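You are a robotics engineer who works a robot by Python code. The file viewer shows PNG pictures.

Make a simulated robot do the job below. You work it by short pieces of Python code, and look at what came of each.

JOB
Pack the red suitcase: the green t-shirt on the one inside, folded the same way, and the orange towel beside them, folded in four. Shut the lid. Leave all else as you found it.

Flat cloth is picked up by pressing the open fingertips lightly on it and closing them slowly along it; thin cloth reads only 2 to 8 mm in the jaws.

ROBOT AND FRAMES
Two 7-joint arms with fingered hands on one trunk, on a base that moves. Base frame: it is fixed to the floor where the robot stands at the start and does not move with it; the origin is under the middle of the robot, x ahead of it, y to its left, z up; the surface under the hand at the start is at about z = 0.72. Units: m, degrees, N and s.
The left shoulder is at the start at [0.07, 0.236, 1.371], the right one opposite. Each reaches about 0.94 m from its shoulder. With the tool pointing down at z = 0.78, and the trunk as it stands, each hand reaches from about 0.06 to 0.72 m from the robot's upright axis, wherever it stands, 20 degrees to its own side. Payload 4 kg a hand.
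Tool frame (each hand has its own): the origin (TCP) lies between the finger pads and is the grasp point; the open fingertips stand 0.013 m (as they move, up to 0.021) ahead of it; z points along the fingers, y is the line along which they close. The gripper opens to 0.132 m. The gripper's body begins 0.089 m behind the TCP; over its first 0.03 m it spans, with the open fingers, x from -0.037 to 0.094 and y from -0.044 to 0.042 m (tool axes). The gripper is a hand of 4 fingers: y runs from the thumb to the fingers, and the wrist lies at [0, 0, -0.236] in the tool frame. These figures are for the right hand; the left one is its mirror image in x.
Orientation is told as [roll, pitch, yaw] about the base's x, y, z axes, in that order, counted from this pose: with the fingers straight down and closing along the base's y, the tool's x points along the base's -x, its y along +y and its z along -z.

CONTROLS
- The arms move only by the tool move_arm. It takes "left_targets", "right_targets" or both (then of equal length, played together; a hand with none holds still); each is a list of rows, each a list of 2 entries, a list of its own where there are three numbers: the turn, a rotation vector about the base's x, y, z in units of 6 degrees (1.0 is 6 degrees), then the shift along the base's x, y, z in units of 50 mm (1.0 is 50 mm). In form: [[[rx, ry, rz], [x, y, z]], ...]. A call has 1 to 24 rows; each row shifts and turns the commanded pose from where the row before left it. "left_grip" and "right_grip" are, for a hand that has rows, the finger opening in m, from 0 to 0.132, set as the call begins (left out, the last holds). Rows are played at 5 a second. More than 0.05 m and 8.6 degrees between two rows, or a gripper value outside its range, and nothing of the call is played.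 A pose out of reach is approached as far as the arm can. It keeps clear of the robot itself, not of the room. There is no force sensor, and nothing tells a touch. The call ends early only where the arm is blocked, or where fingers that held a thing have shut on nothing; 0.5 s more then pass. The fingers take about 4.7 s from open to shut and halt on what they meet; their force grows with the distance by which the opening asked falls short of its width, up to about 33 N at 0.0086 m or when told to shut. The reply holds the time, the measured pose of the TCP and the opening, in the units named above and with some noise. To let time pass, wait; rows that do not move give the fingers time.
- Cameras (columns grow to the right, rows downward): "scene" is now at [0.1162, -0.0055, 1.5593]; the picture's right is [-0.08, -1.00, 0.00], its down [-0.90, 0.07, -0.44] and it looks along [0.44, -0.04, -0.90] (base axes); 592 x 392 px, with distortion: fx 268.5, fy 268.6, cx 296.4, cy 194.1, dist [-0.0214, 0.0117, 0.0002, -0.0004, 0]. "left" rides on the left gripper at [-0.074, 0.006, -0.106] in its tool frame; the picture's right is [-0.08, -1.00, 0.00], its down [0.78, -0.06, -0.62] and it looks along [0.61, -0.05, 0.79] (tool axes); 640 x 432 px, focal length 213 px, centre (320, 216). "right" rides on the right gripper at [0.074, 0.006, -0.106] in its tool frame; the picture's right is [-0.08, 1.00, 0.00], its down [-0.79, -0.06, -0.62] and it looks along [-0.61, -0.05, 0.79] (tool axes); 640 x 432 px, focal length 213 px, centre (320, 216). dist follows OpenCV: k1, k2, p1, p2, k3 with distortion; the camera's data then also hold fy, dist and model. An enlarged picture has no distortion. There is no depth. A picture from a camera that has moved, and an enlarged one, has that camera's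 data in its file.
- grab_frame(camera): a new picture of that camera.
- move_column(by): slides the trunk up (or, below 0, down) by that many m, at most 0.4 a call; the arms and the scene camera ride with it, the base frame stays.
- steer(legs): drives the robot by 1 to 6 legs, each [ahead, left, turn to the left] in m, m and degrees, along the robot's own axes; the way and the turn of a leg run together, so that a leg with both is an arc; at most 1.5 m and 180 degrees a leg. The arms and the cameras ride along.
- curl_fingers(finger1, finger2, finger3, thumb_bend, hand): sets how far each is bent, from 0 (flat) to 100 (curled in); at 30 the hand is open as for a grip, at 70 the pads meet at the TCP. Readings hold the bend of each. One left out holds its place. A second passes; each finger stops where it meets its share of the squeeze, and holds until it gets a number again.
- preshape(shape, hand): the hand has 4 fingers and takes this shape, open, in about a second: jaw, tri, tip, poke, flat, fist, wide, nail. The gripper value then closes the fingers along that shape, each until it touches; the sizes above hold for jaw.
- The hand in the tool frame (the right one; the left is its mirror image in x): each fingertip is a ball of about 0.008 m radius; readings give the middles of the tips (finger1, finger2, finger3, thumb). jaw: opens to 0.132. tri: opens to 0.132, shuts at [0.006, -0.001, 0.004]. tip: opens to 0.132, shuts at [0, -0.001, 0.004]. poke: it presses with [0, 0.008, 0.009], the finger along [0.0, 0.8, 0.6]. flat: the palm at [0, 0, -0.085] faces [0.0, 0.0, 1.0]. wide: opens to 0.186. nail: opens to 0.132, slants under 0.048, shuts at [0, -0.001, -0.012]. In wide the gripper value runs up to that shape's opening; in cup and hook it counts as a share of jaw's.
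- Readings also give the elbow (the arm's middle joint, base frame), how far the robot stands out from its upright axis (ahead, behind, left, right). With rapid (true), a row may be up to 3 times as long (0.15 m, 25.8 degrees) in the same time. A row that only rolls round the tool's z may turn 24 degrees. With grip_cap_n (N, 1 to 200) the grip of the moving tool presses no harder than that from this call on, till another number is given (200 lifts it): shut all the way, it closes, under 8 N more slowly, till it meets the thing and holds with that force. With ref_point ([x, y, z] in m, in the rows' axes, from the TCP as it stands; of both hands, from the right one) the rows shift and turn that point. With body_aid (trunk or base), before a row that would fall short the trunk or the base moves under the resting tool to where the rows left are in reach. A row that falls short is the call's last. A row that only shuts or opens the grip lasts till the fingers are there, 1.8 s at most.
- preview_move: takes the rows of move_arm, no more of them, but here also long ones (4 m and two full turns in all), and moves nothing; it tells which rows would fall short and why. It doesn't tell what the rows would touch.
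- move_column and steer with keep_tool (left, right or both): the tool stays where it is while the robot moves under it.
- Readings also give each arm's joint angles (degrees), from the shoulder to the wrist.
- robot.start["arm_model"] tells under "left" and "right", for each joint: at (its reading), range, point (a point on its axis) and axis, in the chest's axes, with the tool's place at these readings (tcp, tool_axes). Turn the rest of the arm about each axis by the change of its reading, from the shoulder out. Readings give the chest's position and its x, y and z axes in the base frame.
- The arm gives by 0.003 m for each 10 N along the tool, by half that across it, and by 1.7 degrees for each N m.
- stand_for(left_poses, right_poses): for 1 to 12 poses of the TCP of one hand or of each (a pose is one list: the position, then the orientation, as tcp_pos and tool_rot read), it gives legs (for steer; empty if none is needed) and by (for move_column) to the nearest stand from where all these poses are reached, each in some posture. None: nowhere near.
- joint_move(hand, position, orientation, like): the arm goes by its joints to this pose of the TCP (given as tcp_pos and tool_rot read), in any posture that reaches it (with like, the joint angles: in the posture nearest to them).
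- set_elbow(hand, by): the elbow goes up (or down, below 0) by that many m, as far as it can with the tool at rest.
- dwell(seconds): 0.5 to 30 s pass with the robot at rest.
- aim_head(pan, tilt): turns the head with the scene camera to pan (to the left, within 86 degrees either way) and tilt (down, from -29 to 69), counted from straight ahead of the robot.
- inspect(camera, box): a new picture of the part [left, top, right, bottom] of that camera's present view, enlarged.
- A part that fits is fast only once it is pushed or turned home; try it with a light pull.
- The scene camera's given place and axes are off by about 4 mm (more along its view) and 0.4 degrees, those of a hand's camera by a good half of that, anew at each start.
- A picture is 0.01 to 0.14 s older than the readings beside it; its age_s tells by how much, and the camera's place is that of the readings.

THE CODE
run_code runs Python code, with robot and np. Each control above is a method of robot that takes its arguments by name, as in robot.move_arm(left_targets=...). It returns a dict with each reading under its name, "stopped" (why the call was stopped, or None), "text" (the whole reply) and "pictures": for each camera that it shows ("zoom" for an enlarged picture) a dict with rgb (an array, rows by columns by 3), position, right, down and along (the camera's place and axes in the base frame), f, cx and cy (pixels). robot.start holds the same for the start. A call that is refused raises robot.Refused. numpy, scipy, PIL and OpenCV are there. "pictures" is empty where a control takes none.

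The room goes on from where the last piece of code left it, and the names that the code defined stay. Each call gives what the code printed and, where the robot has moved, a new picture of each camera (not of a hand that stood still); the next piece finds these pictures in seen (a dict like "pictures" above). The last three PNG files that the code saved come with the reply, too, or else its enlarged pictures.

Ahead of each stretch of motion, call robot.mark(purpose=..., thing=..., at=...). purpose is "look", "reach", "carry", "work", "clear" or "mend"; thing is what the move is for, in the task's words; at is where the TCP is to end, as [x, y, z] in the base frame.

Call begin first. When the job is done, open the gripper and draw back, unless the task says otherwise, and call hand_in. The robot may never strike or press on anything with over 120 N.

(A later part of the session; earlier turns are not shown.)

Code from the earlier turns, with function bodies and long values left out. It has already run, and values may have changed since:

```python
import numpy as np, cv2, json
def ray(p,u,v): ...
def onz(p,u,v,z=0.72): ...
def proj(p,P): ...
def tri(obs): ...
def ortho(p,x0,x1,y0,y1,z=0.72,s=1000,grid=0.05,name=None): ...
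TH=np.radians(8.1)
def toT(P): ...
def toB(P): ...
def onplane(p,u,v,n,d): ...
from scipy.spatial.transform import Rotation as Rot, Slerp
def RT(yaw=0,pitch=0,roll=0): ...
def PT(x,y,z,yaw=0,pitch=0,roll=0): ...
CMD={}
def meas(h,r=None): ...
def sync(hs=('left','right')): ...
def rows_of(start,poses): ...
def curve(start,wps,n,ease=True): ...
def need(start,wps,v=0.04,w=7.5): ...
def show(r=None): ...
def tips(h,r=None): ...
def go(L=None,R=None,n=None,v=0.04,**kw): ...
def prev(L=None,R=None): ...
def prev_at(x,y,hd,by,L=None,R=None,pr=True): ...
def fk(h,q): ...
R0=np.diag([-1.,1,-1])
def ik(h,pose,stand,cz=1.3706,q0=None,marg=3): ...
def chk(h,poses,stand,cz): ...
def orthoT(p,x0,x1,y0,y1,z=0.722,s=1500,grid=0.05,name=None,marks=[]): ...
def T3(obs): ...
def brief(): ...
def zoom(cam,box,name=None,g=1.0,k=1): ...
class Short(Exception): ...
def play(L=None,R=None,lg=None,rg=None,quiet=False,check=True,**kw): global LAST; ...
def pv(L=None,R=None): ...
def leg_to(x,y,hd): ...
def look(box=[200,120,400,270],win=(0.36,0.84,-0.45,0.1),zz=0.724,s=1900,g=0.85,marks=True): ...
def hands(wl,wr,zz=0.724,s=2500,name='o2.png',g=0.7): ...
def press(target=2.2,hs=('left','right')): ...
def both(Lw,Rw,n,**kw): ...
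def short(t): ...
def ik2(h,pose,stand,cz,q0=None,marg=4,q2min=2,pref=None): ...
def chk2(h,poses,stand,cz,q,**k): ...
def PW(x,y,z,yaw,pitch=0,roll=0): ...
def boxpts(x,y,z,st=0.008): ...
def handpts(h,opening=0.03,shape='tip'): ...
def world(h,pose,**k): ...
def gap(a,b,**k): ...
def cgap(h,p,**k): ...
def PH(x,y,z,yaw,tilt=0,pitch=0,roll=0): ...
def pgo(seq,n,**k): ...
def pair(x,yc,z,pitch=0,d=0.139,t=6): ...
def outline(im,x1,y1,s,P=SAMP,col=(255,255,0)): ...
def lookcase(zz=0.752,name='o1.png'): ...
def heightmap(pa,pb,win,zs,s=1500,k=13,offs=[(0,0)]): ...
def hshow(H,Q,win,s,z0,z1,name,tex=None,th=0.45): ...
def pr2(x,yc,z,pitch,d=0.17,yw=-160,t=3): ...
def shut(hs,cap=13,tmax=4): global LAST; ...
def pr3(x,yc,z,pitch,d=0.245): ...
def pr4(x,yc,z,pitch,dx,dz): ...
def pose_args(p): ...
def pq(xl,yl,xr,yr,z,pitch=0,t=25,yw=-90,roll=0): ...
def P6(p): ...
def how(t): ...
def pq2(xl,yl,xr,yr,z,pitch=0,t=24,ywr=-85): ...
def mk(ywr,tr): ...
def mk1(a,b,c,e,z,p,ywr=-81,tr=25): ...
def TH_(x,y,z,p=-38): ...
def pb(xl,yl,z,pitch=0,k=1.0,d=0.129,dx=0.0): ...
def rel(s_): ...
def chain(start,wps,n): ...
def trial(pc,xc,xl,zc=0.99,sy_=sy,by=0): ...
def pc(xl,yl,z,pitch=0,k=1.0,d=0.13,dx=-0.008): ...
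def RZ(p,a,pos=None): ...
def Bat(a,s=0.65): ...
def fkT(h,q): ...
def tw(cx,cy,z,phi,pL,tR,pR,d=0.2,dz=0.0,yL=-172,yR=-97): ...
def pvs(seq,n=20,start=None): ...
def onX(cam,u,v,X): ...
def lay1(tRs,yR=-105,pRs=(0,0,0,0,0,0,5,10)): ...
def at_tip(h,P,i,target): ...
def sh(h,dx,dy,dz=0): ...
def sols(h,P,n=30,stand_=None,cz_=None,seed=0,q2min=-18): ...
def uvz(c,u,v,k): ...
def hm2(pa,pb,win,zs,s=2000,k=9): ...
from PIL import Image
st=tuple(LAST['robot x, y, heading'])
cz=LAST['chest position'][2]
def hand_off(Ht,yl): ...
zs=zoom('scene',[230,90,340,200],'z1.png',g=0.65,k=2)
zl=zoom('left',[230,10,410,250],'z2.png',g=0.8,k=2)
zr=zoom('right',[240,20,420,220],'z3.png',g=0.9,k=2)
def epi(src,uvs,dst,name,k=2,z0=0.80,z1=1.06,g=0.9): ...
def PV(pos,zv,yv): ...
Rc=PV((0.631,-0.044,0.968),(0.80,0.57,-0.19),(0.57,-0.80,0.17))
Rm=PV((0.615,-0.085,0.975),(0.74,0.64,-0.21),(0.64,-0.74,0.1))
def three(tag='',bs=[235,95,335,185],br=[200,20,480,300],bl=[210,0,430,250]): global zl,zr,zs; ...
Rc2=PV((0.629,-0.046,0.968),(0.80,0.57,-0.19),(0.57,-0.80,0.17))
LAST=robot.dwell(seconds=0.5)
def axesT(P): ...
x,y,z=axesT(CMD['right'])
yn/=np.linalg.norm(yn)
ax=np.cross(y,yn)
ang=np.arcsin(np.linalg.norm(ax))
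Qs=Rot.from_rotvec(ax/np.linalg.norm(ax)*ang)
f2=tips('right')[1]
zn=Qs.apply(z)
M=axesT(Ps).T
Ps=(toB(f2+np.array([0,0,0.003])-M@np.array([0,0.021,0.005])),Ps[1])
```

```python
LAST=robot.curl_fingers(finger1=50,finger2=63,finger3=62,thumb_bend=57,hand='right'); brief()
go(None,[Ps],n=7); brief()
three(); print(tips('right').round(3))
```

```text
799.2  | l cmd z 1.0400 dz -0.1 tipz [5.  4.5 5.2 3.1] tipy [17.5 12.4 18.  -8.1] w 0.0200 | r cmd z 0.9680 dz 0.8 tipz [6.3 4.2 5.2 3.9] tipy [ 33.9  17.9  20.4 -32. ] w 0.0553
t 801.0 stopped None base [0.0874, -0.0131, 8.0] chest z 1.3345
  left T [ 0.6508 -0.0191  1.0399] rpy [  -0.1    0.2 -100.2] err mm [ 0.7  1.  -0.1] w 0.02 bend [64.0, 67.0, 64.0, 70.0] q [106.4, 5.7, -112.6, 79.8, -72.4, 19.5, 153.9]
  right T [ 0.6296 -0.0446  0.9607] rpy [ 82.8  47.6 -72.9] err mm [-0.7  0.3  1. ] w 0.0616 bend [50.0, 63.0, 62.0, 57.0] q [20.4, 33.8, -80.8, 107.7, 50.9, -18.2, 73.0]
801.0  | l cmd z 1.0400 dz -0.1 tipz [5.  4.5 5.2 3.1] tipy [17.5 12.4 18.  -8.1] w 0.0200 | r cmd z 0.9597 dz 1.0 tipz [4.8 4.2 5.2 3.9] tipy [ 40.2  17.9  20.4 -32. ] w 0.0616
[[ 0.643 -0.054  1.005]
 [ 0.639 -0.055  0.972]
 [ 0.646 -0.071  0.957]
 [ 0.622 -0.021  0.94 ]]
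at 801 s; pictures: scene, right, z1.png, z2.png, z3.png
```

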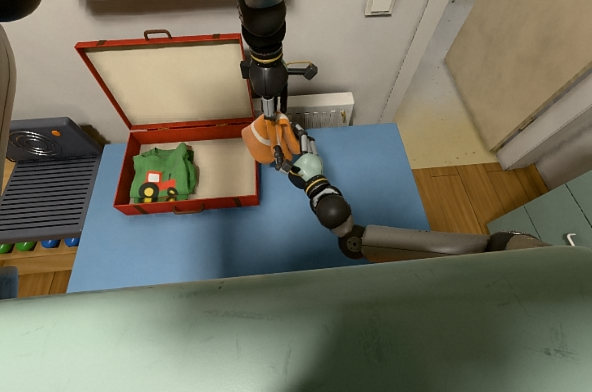

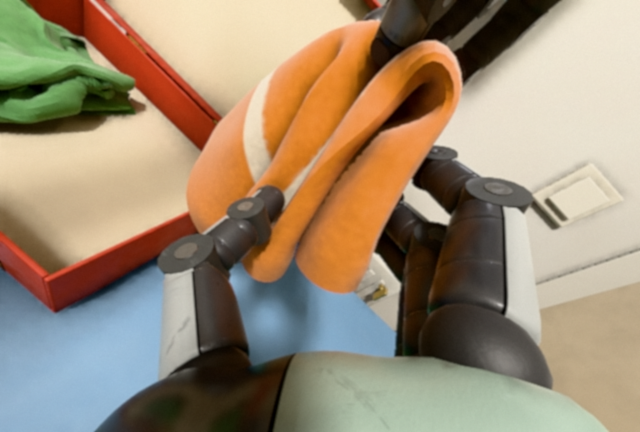

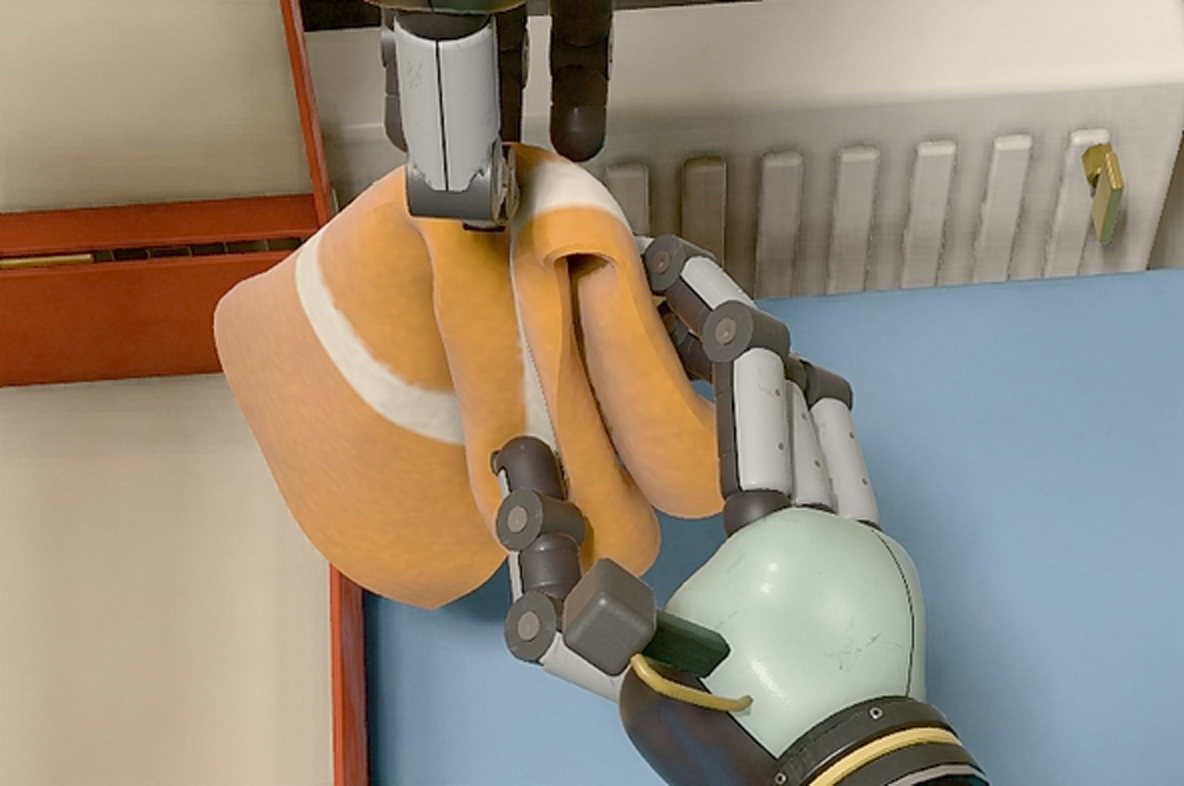

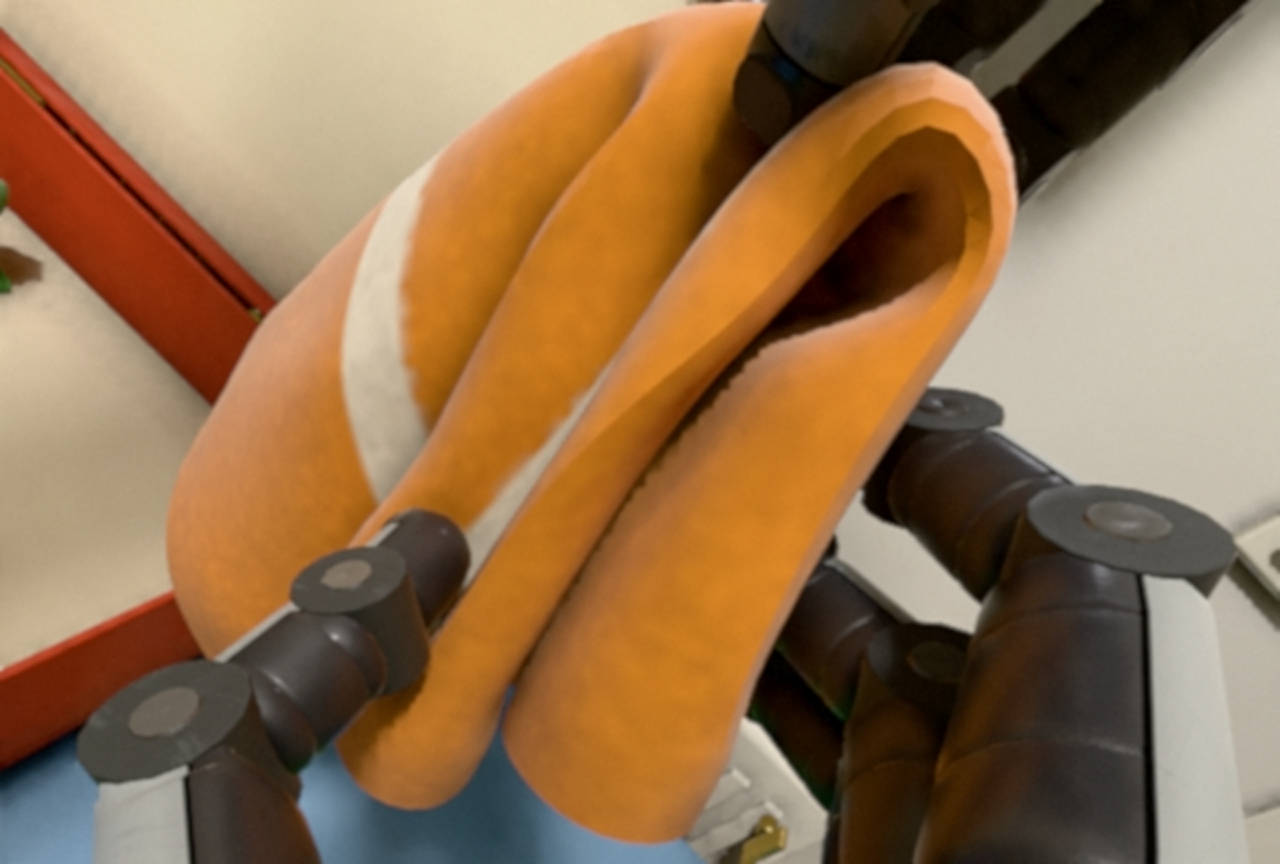

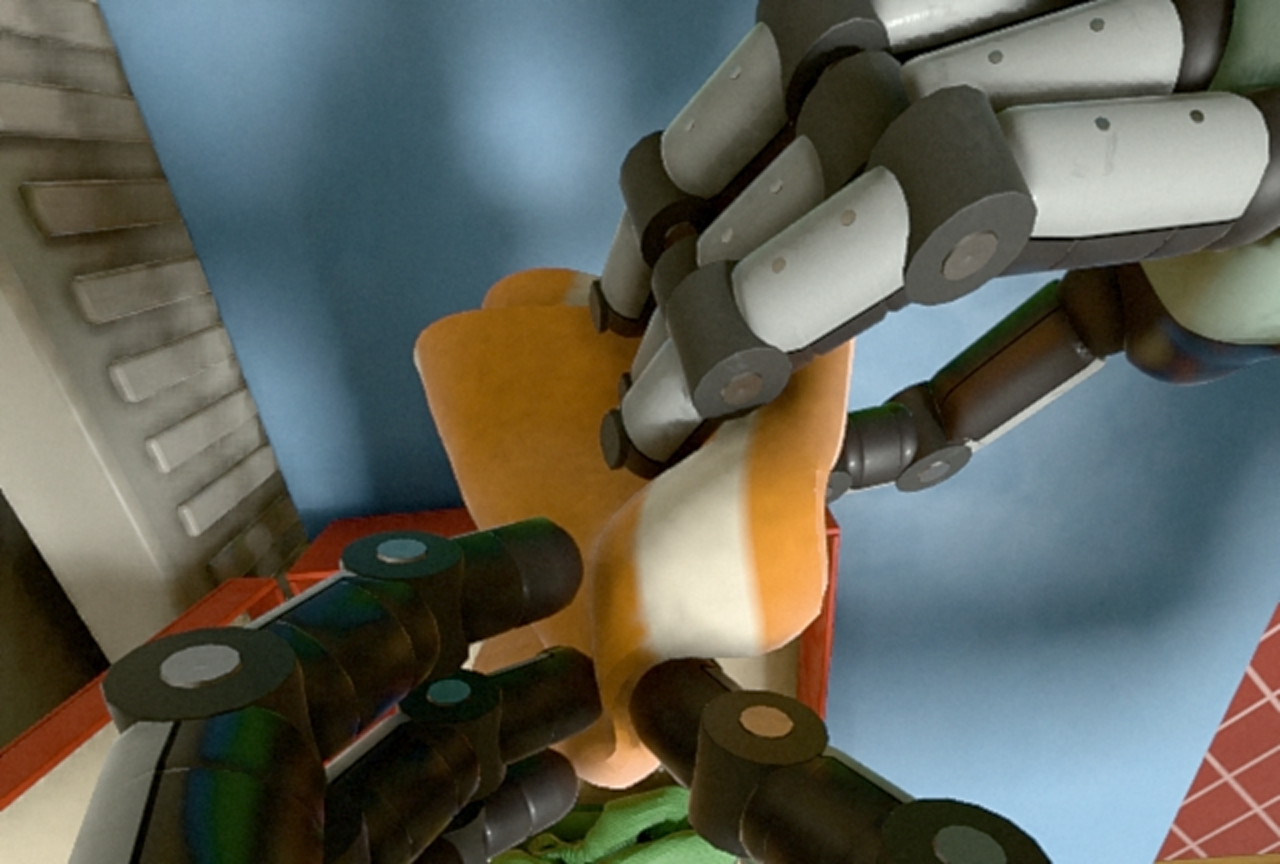

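```python
LAST=robot.curl_fingers(finger1=55,finger2=75,finger3=65,thumb_bend=75,hand='right'); brief()
LAST=robot.dwell(seconds=0.6); brief()
three(); print(tips('right').round(3),LAST['right_bend'])
```

```text
802.8  | l cmd z 1.0400 dz -0.2 tipz [5.  4.5 5.2 3.1] tipy [17.5 12.4 18.  -8.1] w 0.0200 | r cmd z 0.9597 dz 0.9 tipz [5.8 4.3 6.2 4. ] tipy [ 32.4  12.2  16.4 -13.8] w 0.0373
803.6  | l cmd z 1.0400 dz -0.1 tipz [5.  4.5 5.2 3.1] tipy [17.5 12.4 18.  -8.1] w 0.0200 | r cmd z 0.9597 dz 0.8 tipz [5.8 3.3 6.2 3.2] tipy [ 32.4  14.5  16.4 -12.8] w 0.0356
[[ 0.641 -0.05   0.999]
 [ 0.638 -0.054  0.97 ]
 [ 0.645 -0.068  0.954]
 [ 0.628 -0.036  0.952]] [55.0, 67.0, 65.0, 69.0]
at 804 s; pictures: scene, right, z1.png, z2.png, z3.png
```

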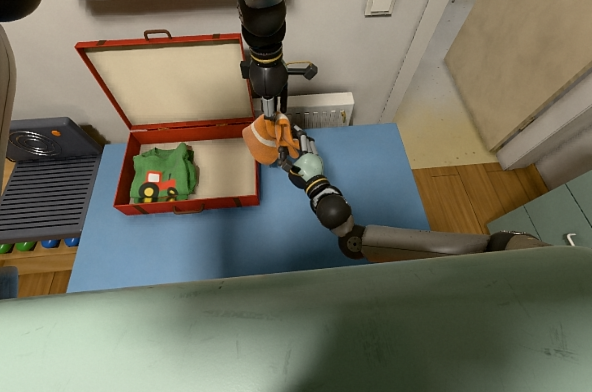

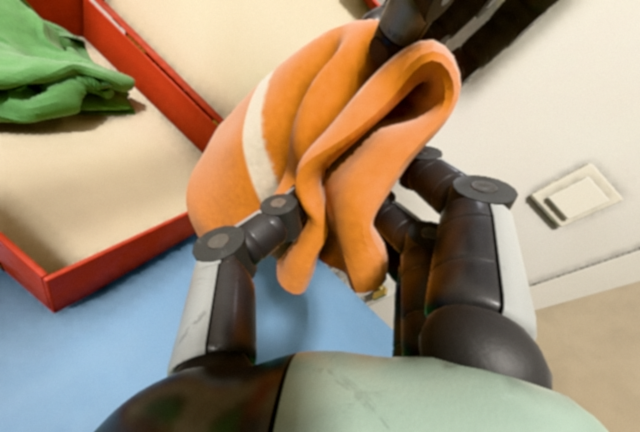

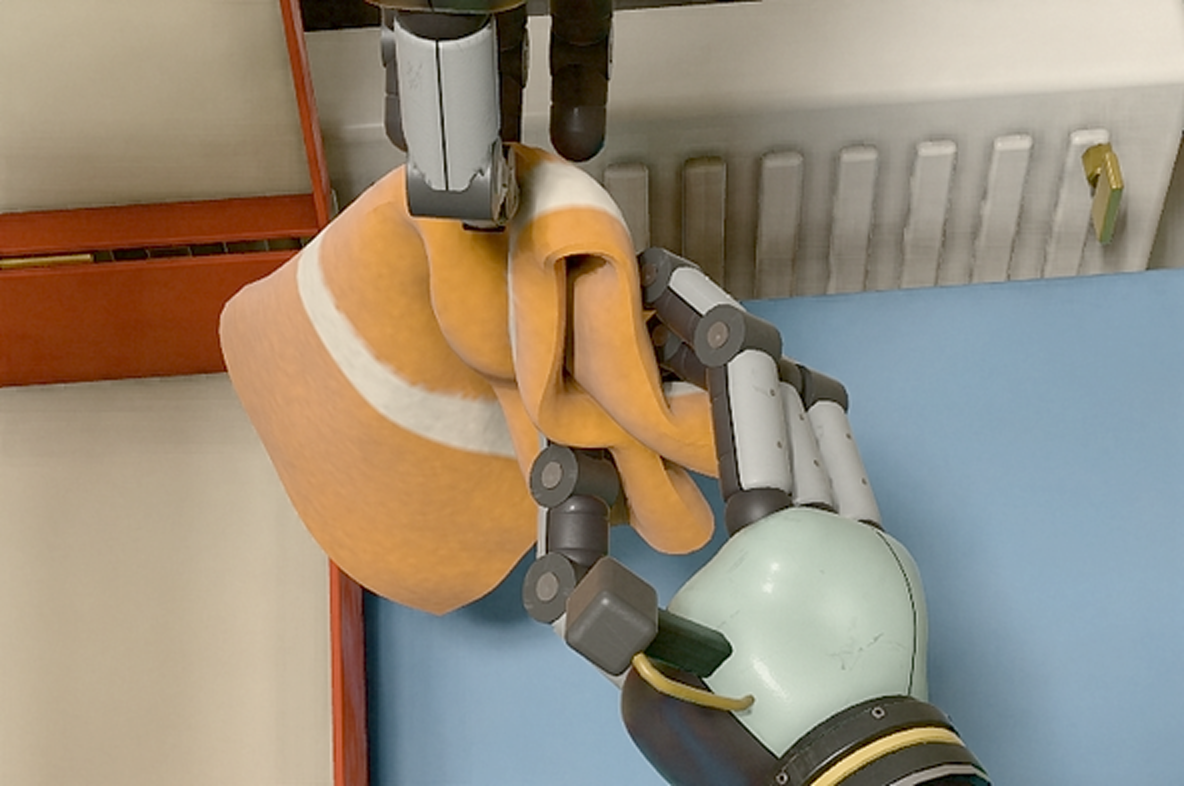

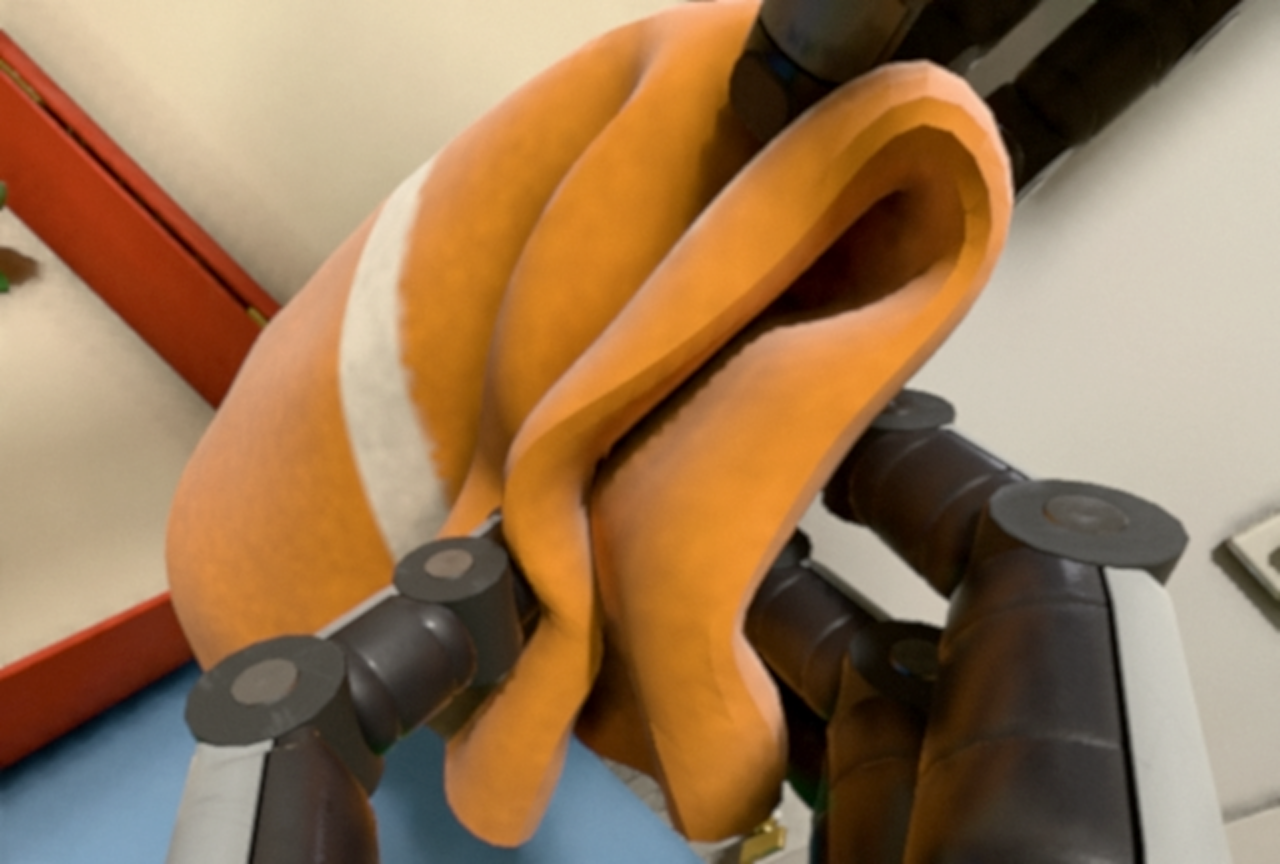

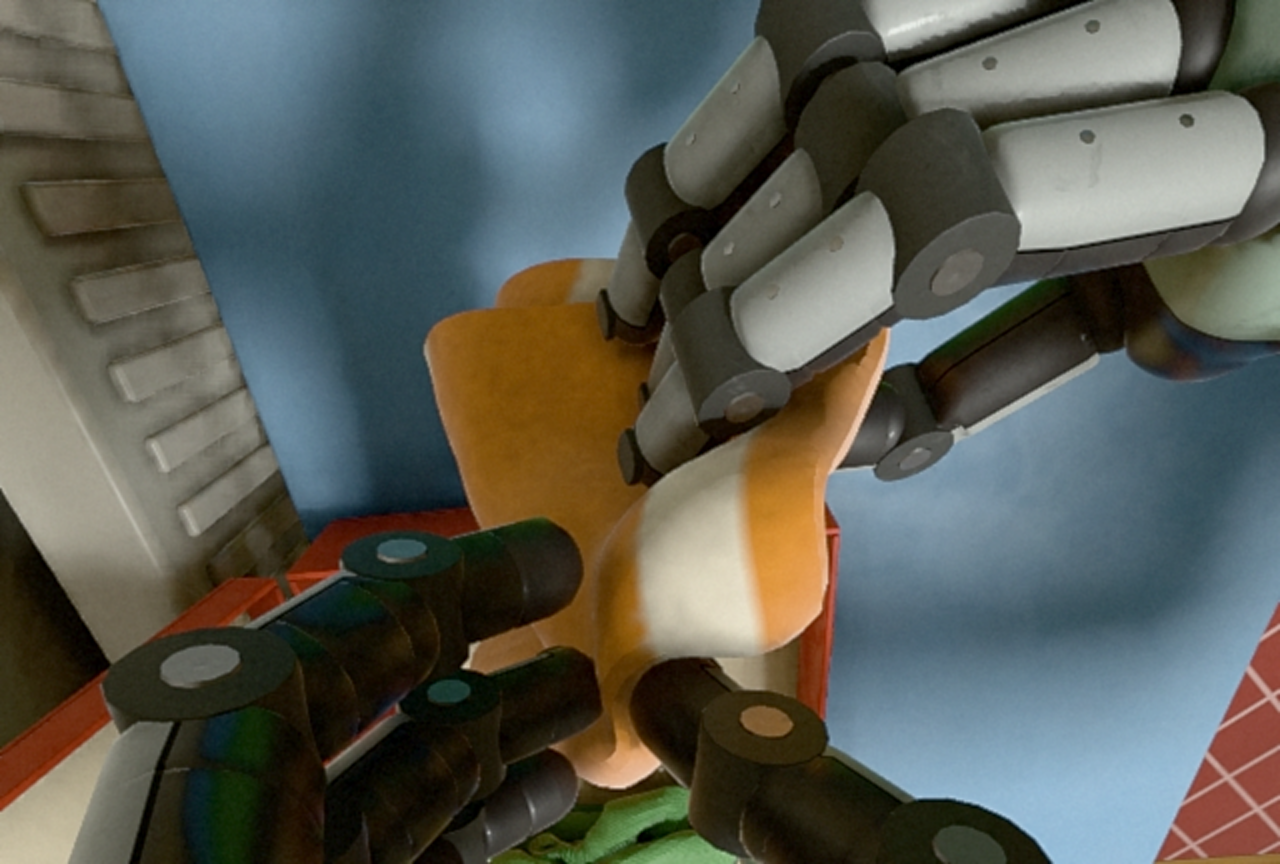

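```python
Rh=PH(0.64,-0.07,1.02,-90,8)
def mid(a,b,t,pos=None):
    s=Slerp([0,1],Rot.concatenate([a[1],b[1]])); return ((1-t)*a[0]+t*b[0] if pos is None else toB(pos),s(t))
R0_=CMD['right']
seq=[(PH(0.655,0.03,1.10,-100),mid(R0_,Rh,0.1,(0.628,-0.055,0.97))),(PH(0.645,0.14,1.12,-100,-5),mid(R0_,Rh,0.5,(0.63,-0.07,1.0))),(PH(0.63,0.25,1.10,-100,-5),Rh)]
print(pvs(seq))
chk2('right',[s[1] for s in seq],st,cz,LAST['right_joint angles'])
print([round(cgap('left',s[0],opening=0.05,shape='jaw'),3) for s in seq])
```

```text
('every row is in reach', np.float64(0.048))
   [ 0.628 -0.055  0.97 ] [ 24.  40. -79. 115.  42. -29.  76.] 0.0 0.0 elbow [ 0.19 -0.43 -0.26]
   [ 0.63 -0.07  1.  ] [ 55.  45. -71. 122. -48. -45. 146.] 0.0 0.0 elbow [ 0.29 -0.46 -0.14]
   [ 0.64 -0.07  1.02] [ 92.  21. -93.  87. -80.   5. 156.] 0.0 0.0 elbow [ 0.4  -0.33  0.01]
[np.float64(0.176), np.float64(0.189), np.float64(0.199)]
at 804 s; pictures: scene
```

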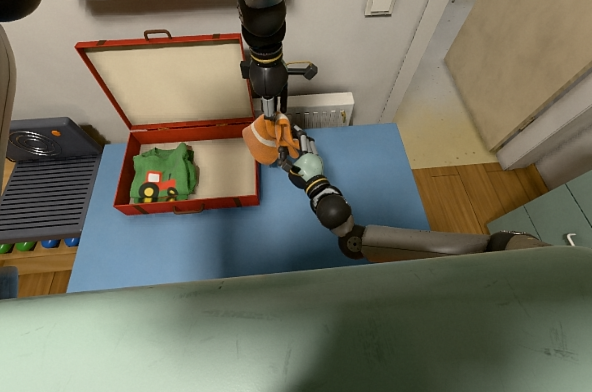

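```python
Rh=PH(0.64,-0.07,1.01,-90,6,pitch=-18)
seq=[(PH(0.655,0.03,1.10,-100),mid(R0_,Rh,0.12,(0.628,-0.055,0.972))),(PH(0.645,0.14,1.12,-100,-5),mid(R0_,Rh,0.55,(0.63,-0.07,0.995))),(PH(0.63,0.25,1.10,-100,-5),Rh)]
print(pvs(seq))
play([CMD['left']]*3,None,lg=0.045,quiet=True,check=False); brief()
pgo(seq,20); LAST=robot.dwell(seconds=1.0); brief()
zs=zoom('scene',[245,85,345,185],'z1.png',g=0.65,k=2)
zr=zoom('right',[140,0,500,330],'z2.png',g=0.9,k=2)
```

```text
('every row is in reach', np.float64(0.048))
805.0  | l cmd z 1.0400 dz 0.1 tipz [4.8 5.5 4.7 3.8] tipy [ 31.4  31.   29.9 -32.1] w 0.0445 | r cmd z 0.9597 dz 0.7 tipz [5.8 3.7 6.2 3. ] tipy [ 32.4  14.9  16.4 -11.1] w 0.0347
t 810.6 stopped None base [0.0874, -0.0131, 8.0] chest z 1.3344
  left T [0.6307 0.2521 1.0998] rpy [   0.1   -4.7 -100.1] err mm [ 0.4  2.2 -0.2] w 0.0445 bend [56.0, 56.0, 57.0, 57.0] q [121.8, 44.4, -123.4, 98.7, -73.3, 23.7, 131.5]
  right T [ 0.64   -0.0692  1.0101] rpy [ 18.1   5.6 -88. ] err mm [-0.1  0.8  0.1] w 0.0346 bend [55.0, 67.0, 65.0, 69.0] q [82.2, 24.3, -83.7, 103.0, -84.3, -22.5, 164.7]
811.9  | l cmd z 1.1000 dz -0.1 tipz [4.8 5.5 4.7 3.8] tipy [ 31.4  31.   29.9 -32.1] w 0.0445 | r cmd z 1.0100 dz 0.1 tipz [5.8 3.7 6.2 3. ] tipy [ 32.4  14.9  16.4 -11.1] w 0.0346
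at 812 s; pictures: scene, right, left, z1.png, z2.png
```

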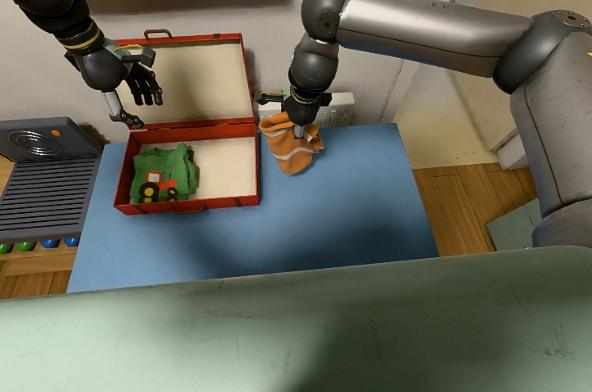

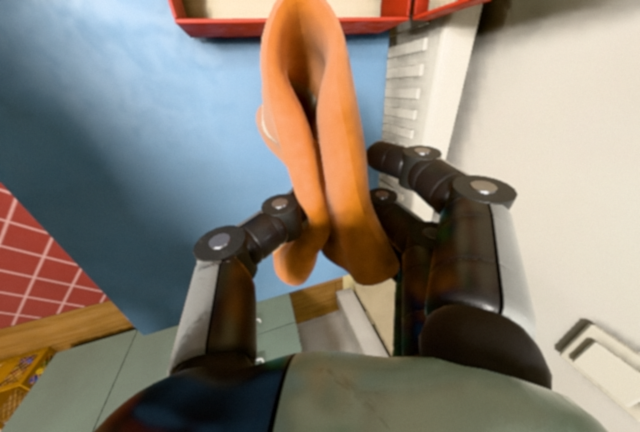

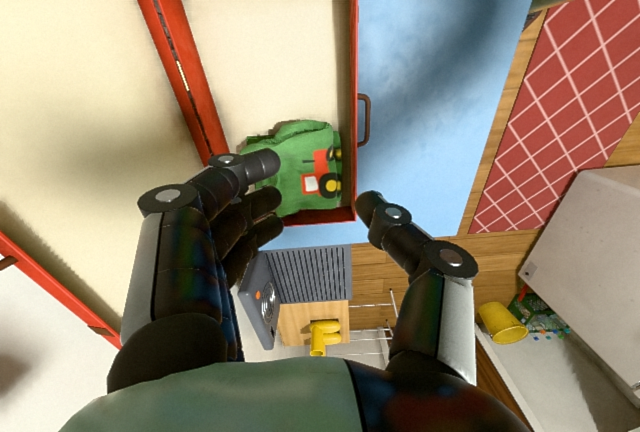

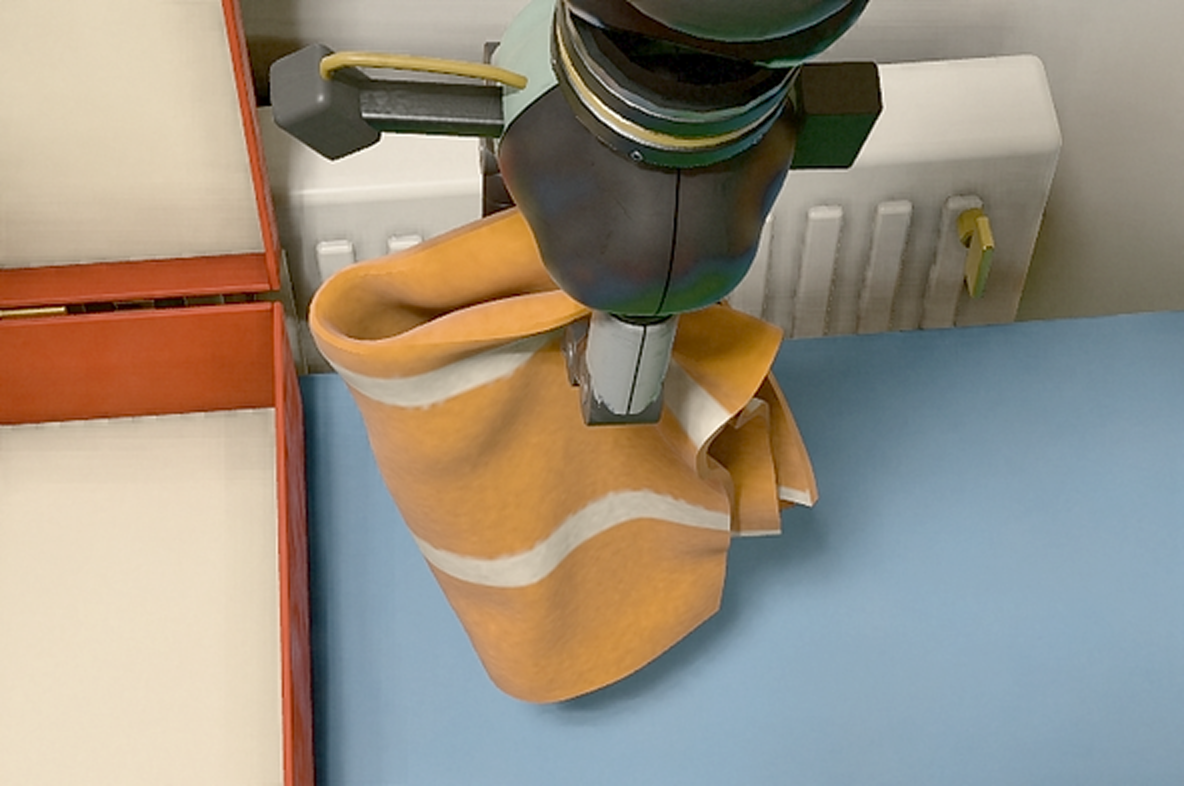

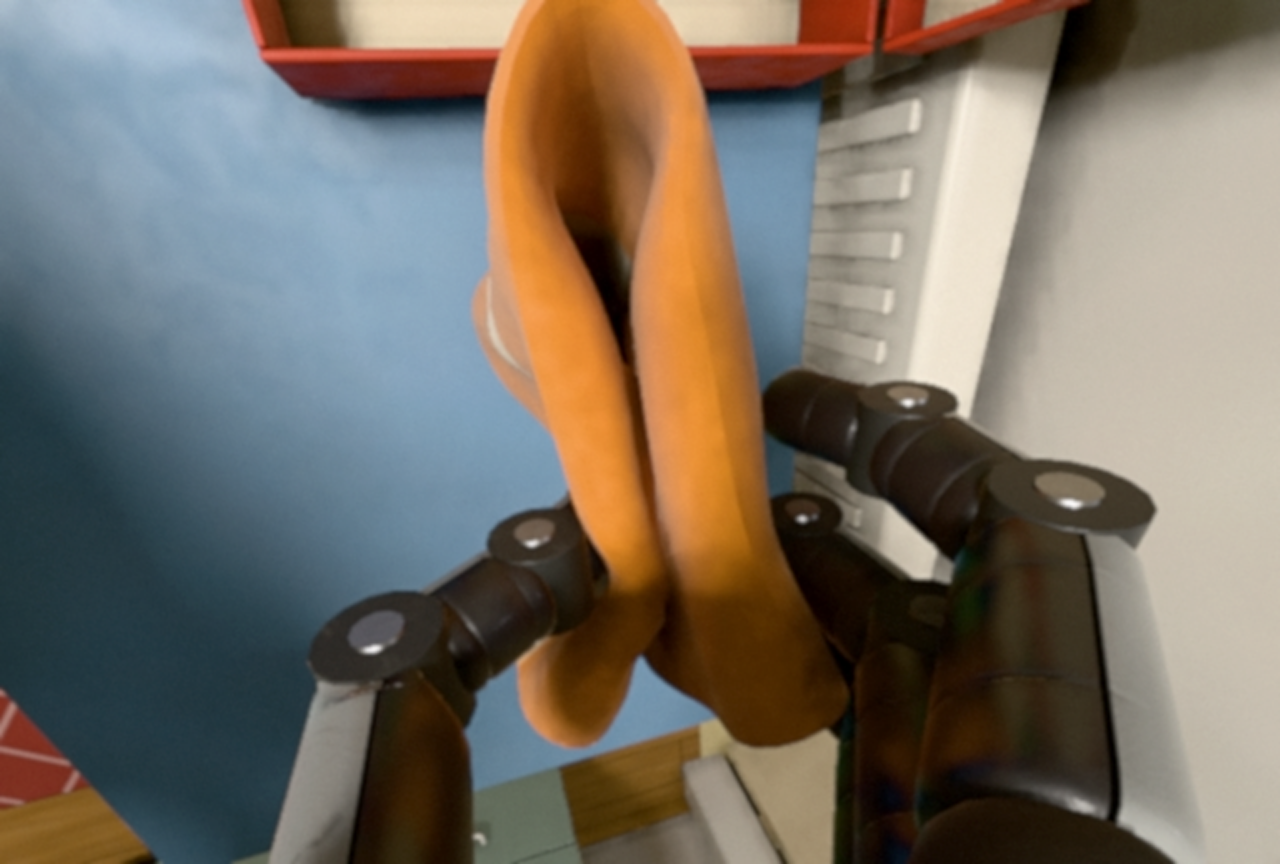

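```python
zs2=zoom('scene',[285,115,340,170],'z1.png',g=0.6,k=2)
zr2=zoom('right',[240,60,420,300],'z2.png',g=0.6,k=2)
print(tips('right').round(3))
for nm,uv,zz in (('Cloop',(315,320),1.0),('Bfar-left',(540,700),0.83),('Bcorner',(720,610),0.85),('Binner',(778,533),0.86),('Ainner',(815,500),0.86),('Aend',(782,330),1.01)):
    print(nm,toT(onz(zs,uv[0]/2,uv[1]/2,zz)).round(3))
```

```text
[[ 0.672 -0.046  1.017]
 [ 0.655 -0.068  1.011]
 [ 0.658 -0.091  1.007]
 [ 0.63  -0.068  1.004]]
Cloop [0.65  0.022 1.   ]
Bfar-left [ 0.604 -0.042  0.83 ]
Bcorner [ 0.626 -0.112  0.85 ]
Binner [ 0.652 -0.137  0.86 ]
Ainner [ 0.666 -0.153  0.86 ]
Aend [ 0.625 -0.123  1.01 ]
at 812 s; pictures: z1.png, z2.png
```

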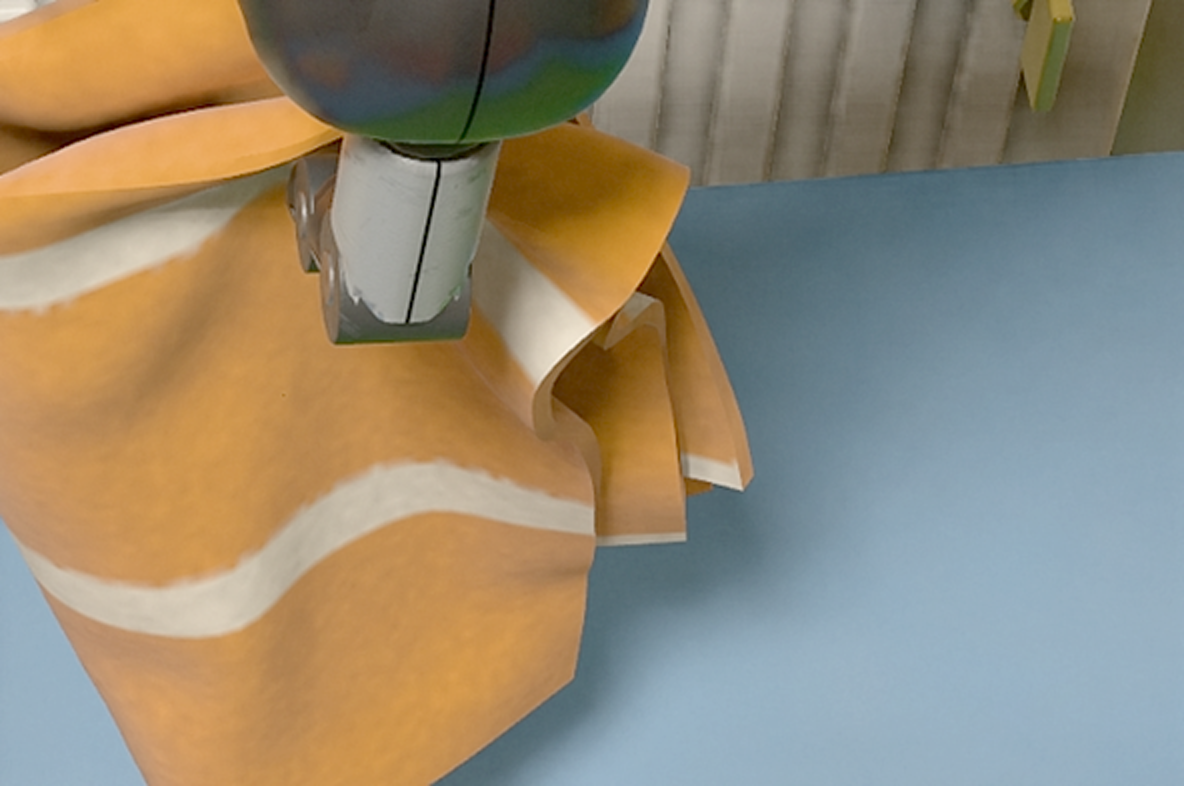

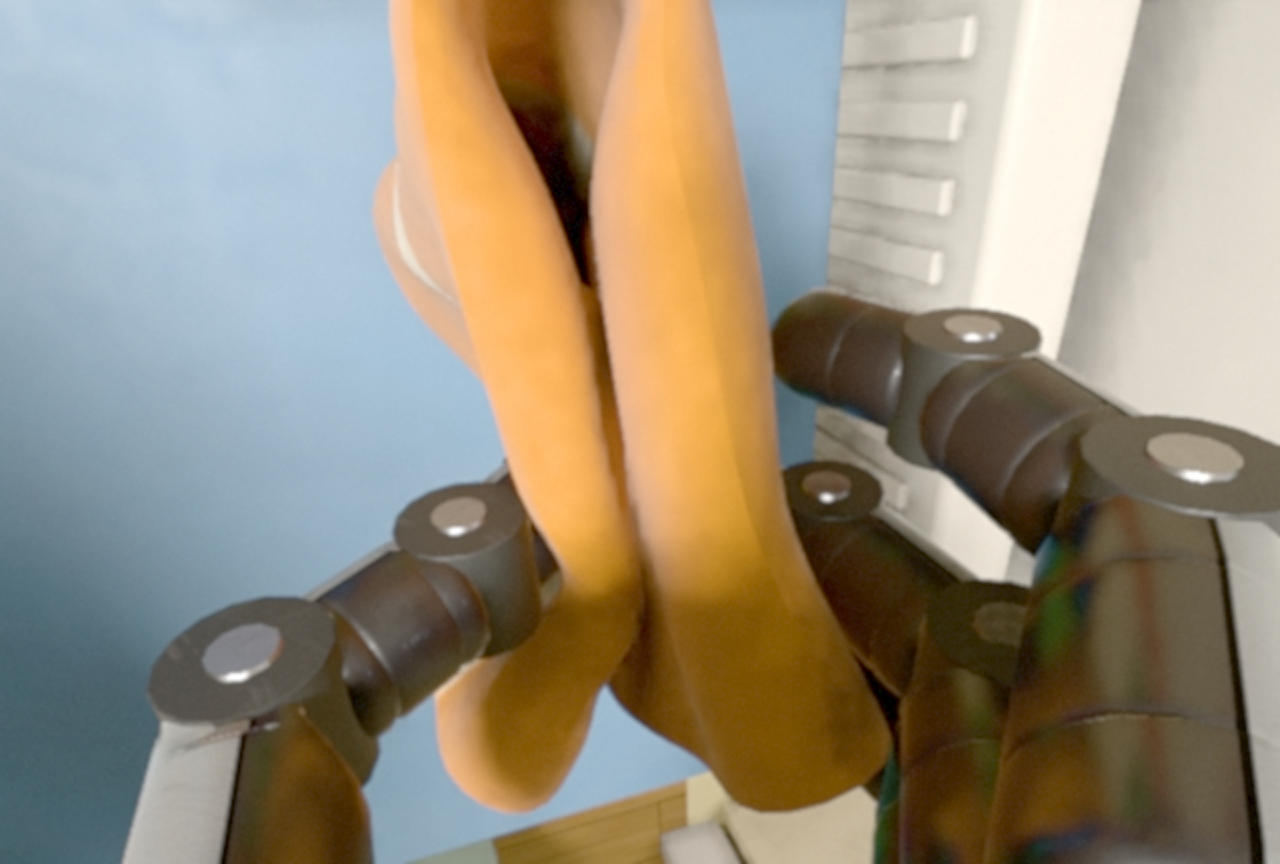

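```python
Lw=PH(0.63,0.40,1.10,-100,-5,roll=15)
for yaw,tilt in ((-78,6),(-76,12),(-82,10)):
    W=[PH(0.68,0.05,1.02,-86,6,roll=35),PH(0.735,0.175,0.99,yaw,tilt,roll=50),PH(0.745,0.18,0.90,yaw,tilt,roll=50),PH(0.70,0.165,0.87,yaw,tilt,roll=50),PH(0.655,0.142,0.80,yaw,tilt,roll=48)]
    print(yaw,tilt,pv([Lw]*5,W),[round(cgap('right',w,opening=0.012,shape='jaw'),3) for w in W],[round(gap(Lw,w,opening=0.045,shape='jaw'),3) for w in W])
    chk2('right',W,st,cz,LAST['right_joint angles'])
```

```text
-78 6 every row is in reach [np.float64(0.174), np.float64(0.116), np.float64(0.091), np.float64(0.095), np.float64(0.018)] [np.float64(0.196), np.float64(0.12), np.float64(0.152), np.float64(0.19), np.float64(0.259)]
   [0.68 0.05 1.02] [ 83.   7. -90.  93. -77. -40. 168.] 0.0 0.0 elbow [ 0.41 -0.25 -0.04]
   [0.735 0.175 0.99 ] [ 59.   2. -80.  81. -23. -61. 101.] 9.4 4.4 elbow [ 0.37 -0.22 -0.17]
   [0.745 0.18  0.9  ] [ 54.   2. -87.  72.  -8. -50.  92.] 20.0 6.7 elbow [ 0.35 -0.22 -0.2 ]
   [0.7   0.165 0.87 ] [ 49.   2. -89.  75.  -1. -56.  87.] 9.0 3.2 elbow [ 0.33 -0.22 -0.23]
   [0.655 0.142 0.8  ] [ 43.   2. -94.  72.   9. -56.  82.] 2.9 1.0 elbow [ 0.3  -0.22 -0.26]
-76 12 every row is in reach [np.float64(0.174), np.float64(0.114), np.float64(0.09), np.float64(0.096), np.float64(0.018)] [np.float64(0.196), np.float64(0.129), np.float64(0.159), np.float64(0.195), np.float64(0.265)]
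   [0.68 0.05 1.02] [ 83.   7. -90.  93. -77. -40. 168.] 0.0 0.0 elbow [ 0.41 -0.25 -0.04]
   [0.735 0.175 0.99 ] [ 61.   2. -81.  79. -27. -56. 108.] 2.8 1.3 elbow [ 0.37 -0.22 -0.16]
   [0.745 0.18  0.9  ] [ 55.   2. -87.  70.  -9. -46.  96.] 12.8 4.0 elbow [ 0.35 -0.22 -0.2 ]
   [0.7   0.165 0.87 ] [ 50.   2. -89.  73.  -2. -53.  91.] 1.2 0.4 elbow [ 0.33 -0.22 -0.22]
   [0.655 0.142 0.8  ] [ 46.   4. -97.  73.   5. -51.  91.] 0.0 0.0 elbow [ 0.31 -0.23 -0.25]
-82 10 every row is in reach [np.float64(0.174), np.float64(0.117), np.float64(0.092), np.float64(0.095), np.float64(0.017)] [np.float64(0.196), np.float64(0.12), np.float64(0.149), np.float64(0.186), np.float64(0.256)]
   [0.68 0.05 1.02] [ 83.   7. -90.  93. -77. -40. 168.] 0.0 0.0 elbow [ 0.41 -0.25 -0.04]
   [0.735 0.175 0.99 ] [ 59.   2. -81.  81. -22. -62. 105.] 9.8 4.5 elbow [ 0.37 -0.22 -0.17]
   [0.745 0.18  0.9  ] [ 54.   2. -88.  72.  -7. -50.  97.] 20.6 6.9 elbow [ 0.35 -0.22 -0.2 ]
   [0.7   0.165 0.87 ] [ 49.   2. -90.  75.   0. -57.  92.] 9.7 3.5 elbow [ 0.33 -0.22 -0.23]
   [0.655 0.142 0.8  ] [ 43.   2. -94.  72.  10. -56.  87.] 3.4 1.3 elbow [ 0.3  -0.22 -0.26]
at 812 s; pictures: scene
```

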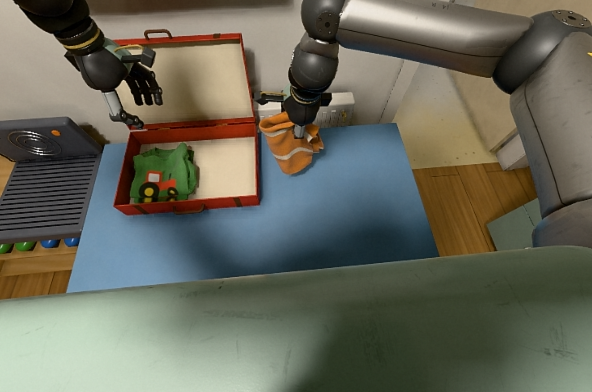

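```python
Lw=PH(0.66,0.41,1.12,-95,-3,roll=35)
robot.mark(purpose='carry',thing='orange towel into the suitcase',at=[float(v) for v in toB([0.655,0.142,0.80])])
seq=[(PH(0.645,0.35,1.11,-98,-4,roll=15),PH(0.67,0.05,1.02,-86,8,roll=32)),(Lw,PH(0.715,0.15,1.005,-78,12,roll=46)),(Lw,PH(0.735,0.172,0.945,-76,12,roll=50))]
print(pvs(seq))
pgo(seq,17); LAST=robot.dwell(seconds=0.8)
zs=zoom('scene',[170,90,290,210],'z1.png',g=0.65,k=2)
pr=robot.grab_frame(camera='right')['pictures']['right']; Image.fromarray((255*(pr['rgb']/255)**0.8).astype(np.uint8)).resize((1280,864),Image.LANCZOS).save('r.png')
```

```text
('every row is in reach', np.float64(0.142))
t 815.6 stopped None base [0.0874, -0.0131, 8.0] chest z 1.3332
  left T [0.6602 0.4114 1.1202] rpy [ 34.9  -2.8 -95.1] err mm [0.1 1.4 0.2] w 0.0445 bend [56.0, 56.0, 57.0, 57.0] q [130.1, 82.7, -124.9, 112.4, -59.7, -5.8, 114.2]
  right T [0.7351 0.172  0.9452] rpy [ 49.9  11.7 -76.2] err mm [0.1 0.1 0.2] w 0.0324 bend [55.0, 65.0, 65.0, 69.0] q [77.2, -3.6, -106.6, 73.9, -31.0, -45.6, 139.7]
at 817 s; pictures: scene, right, left, z1.png, r.png
```

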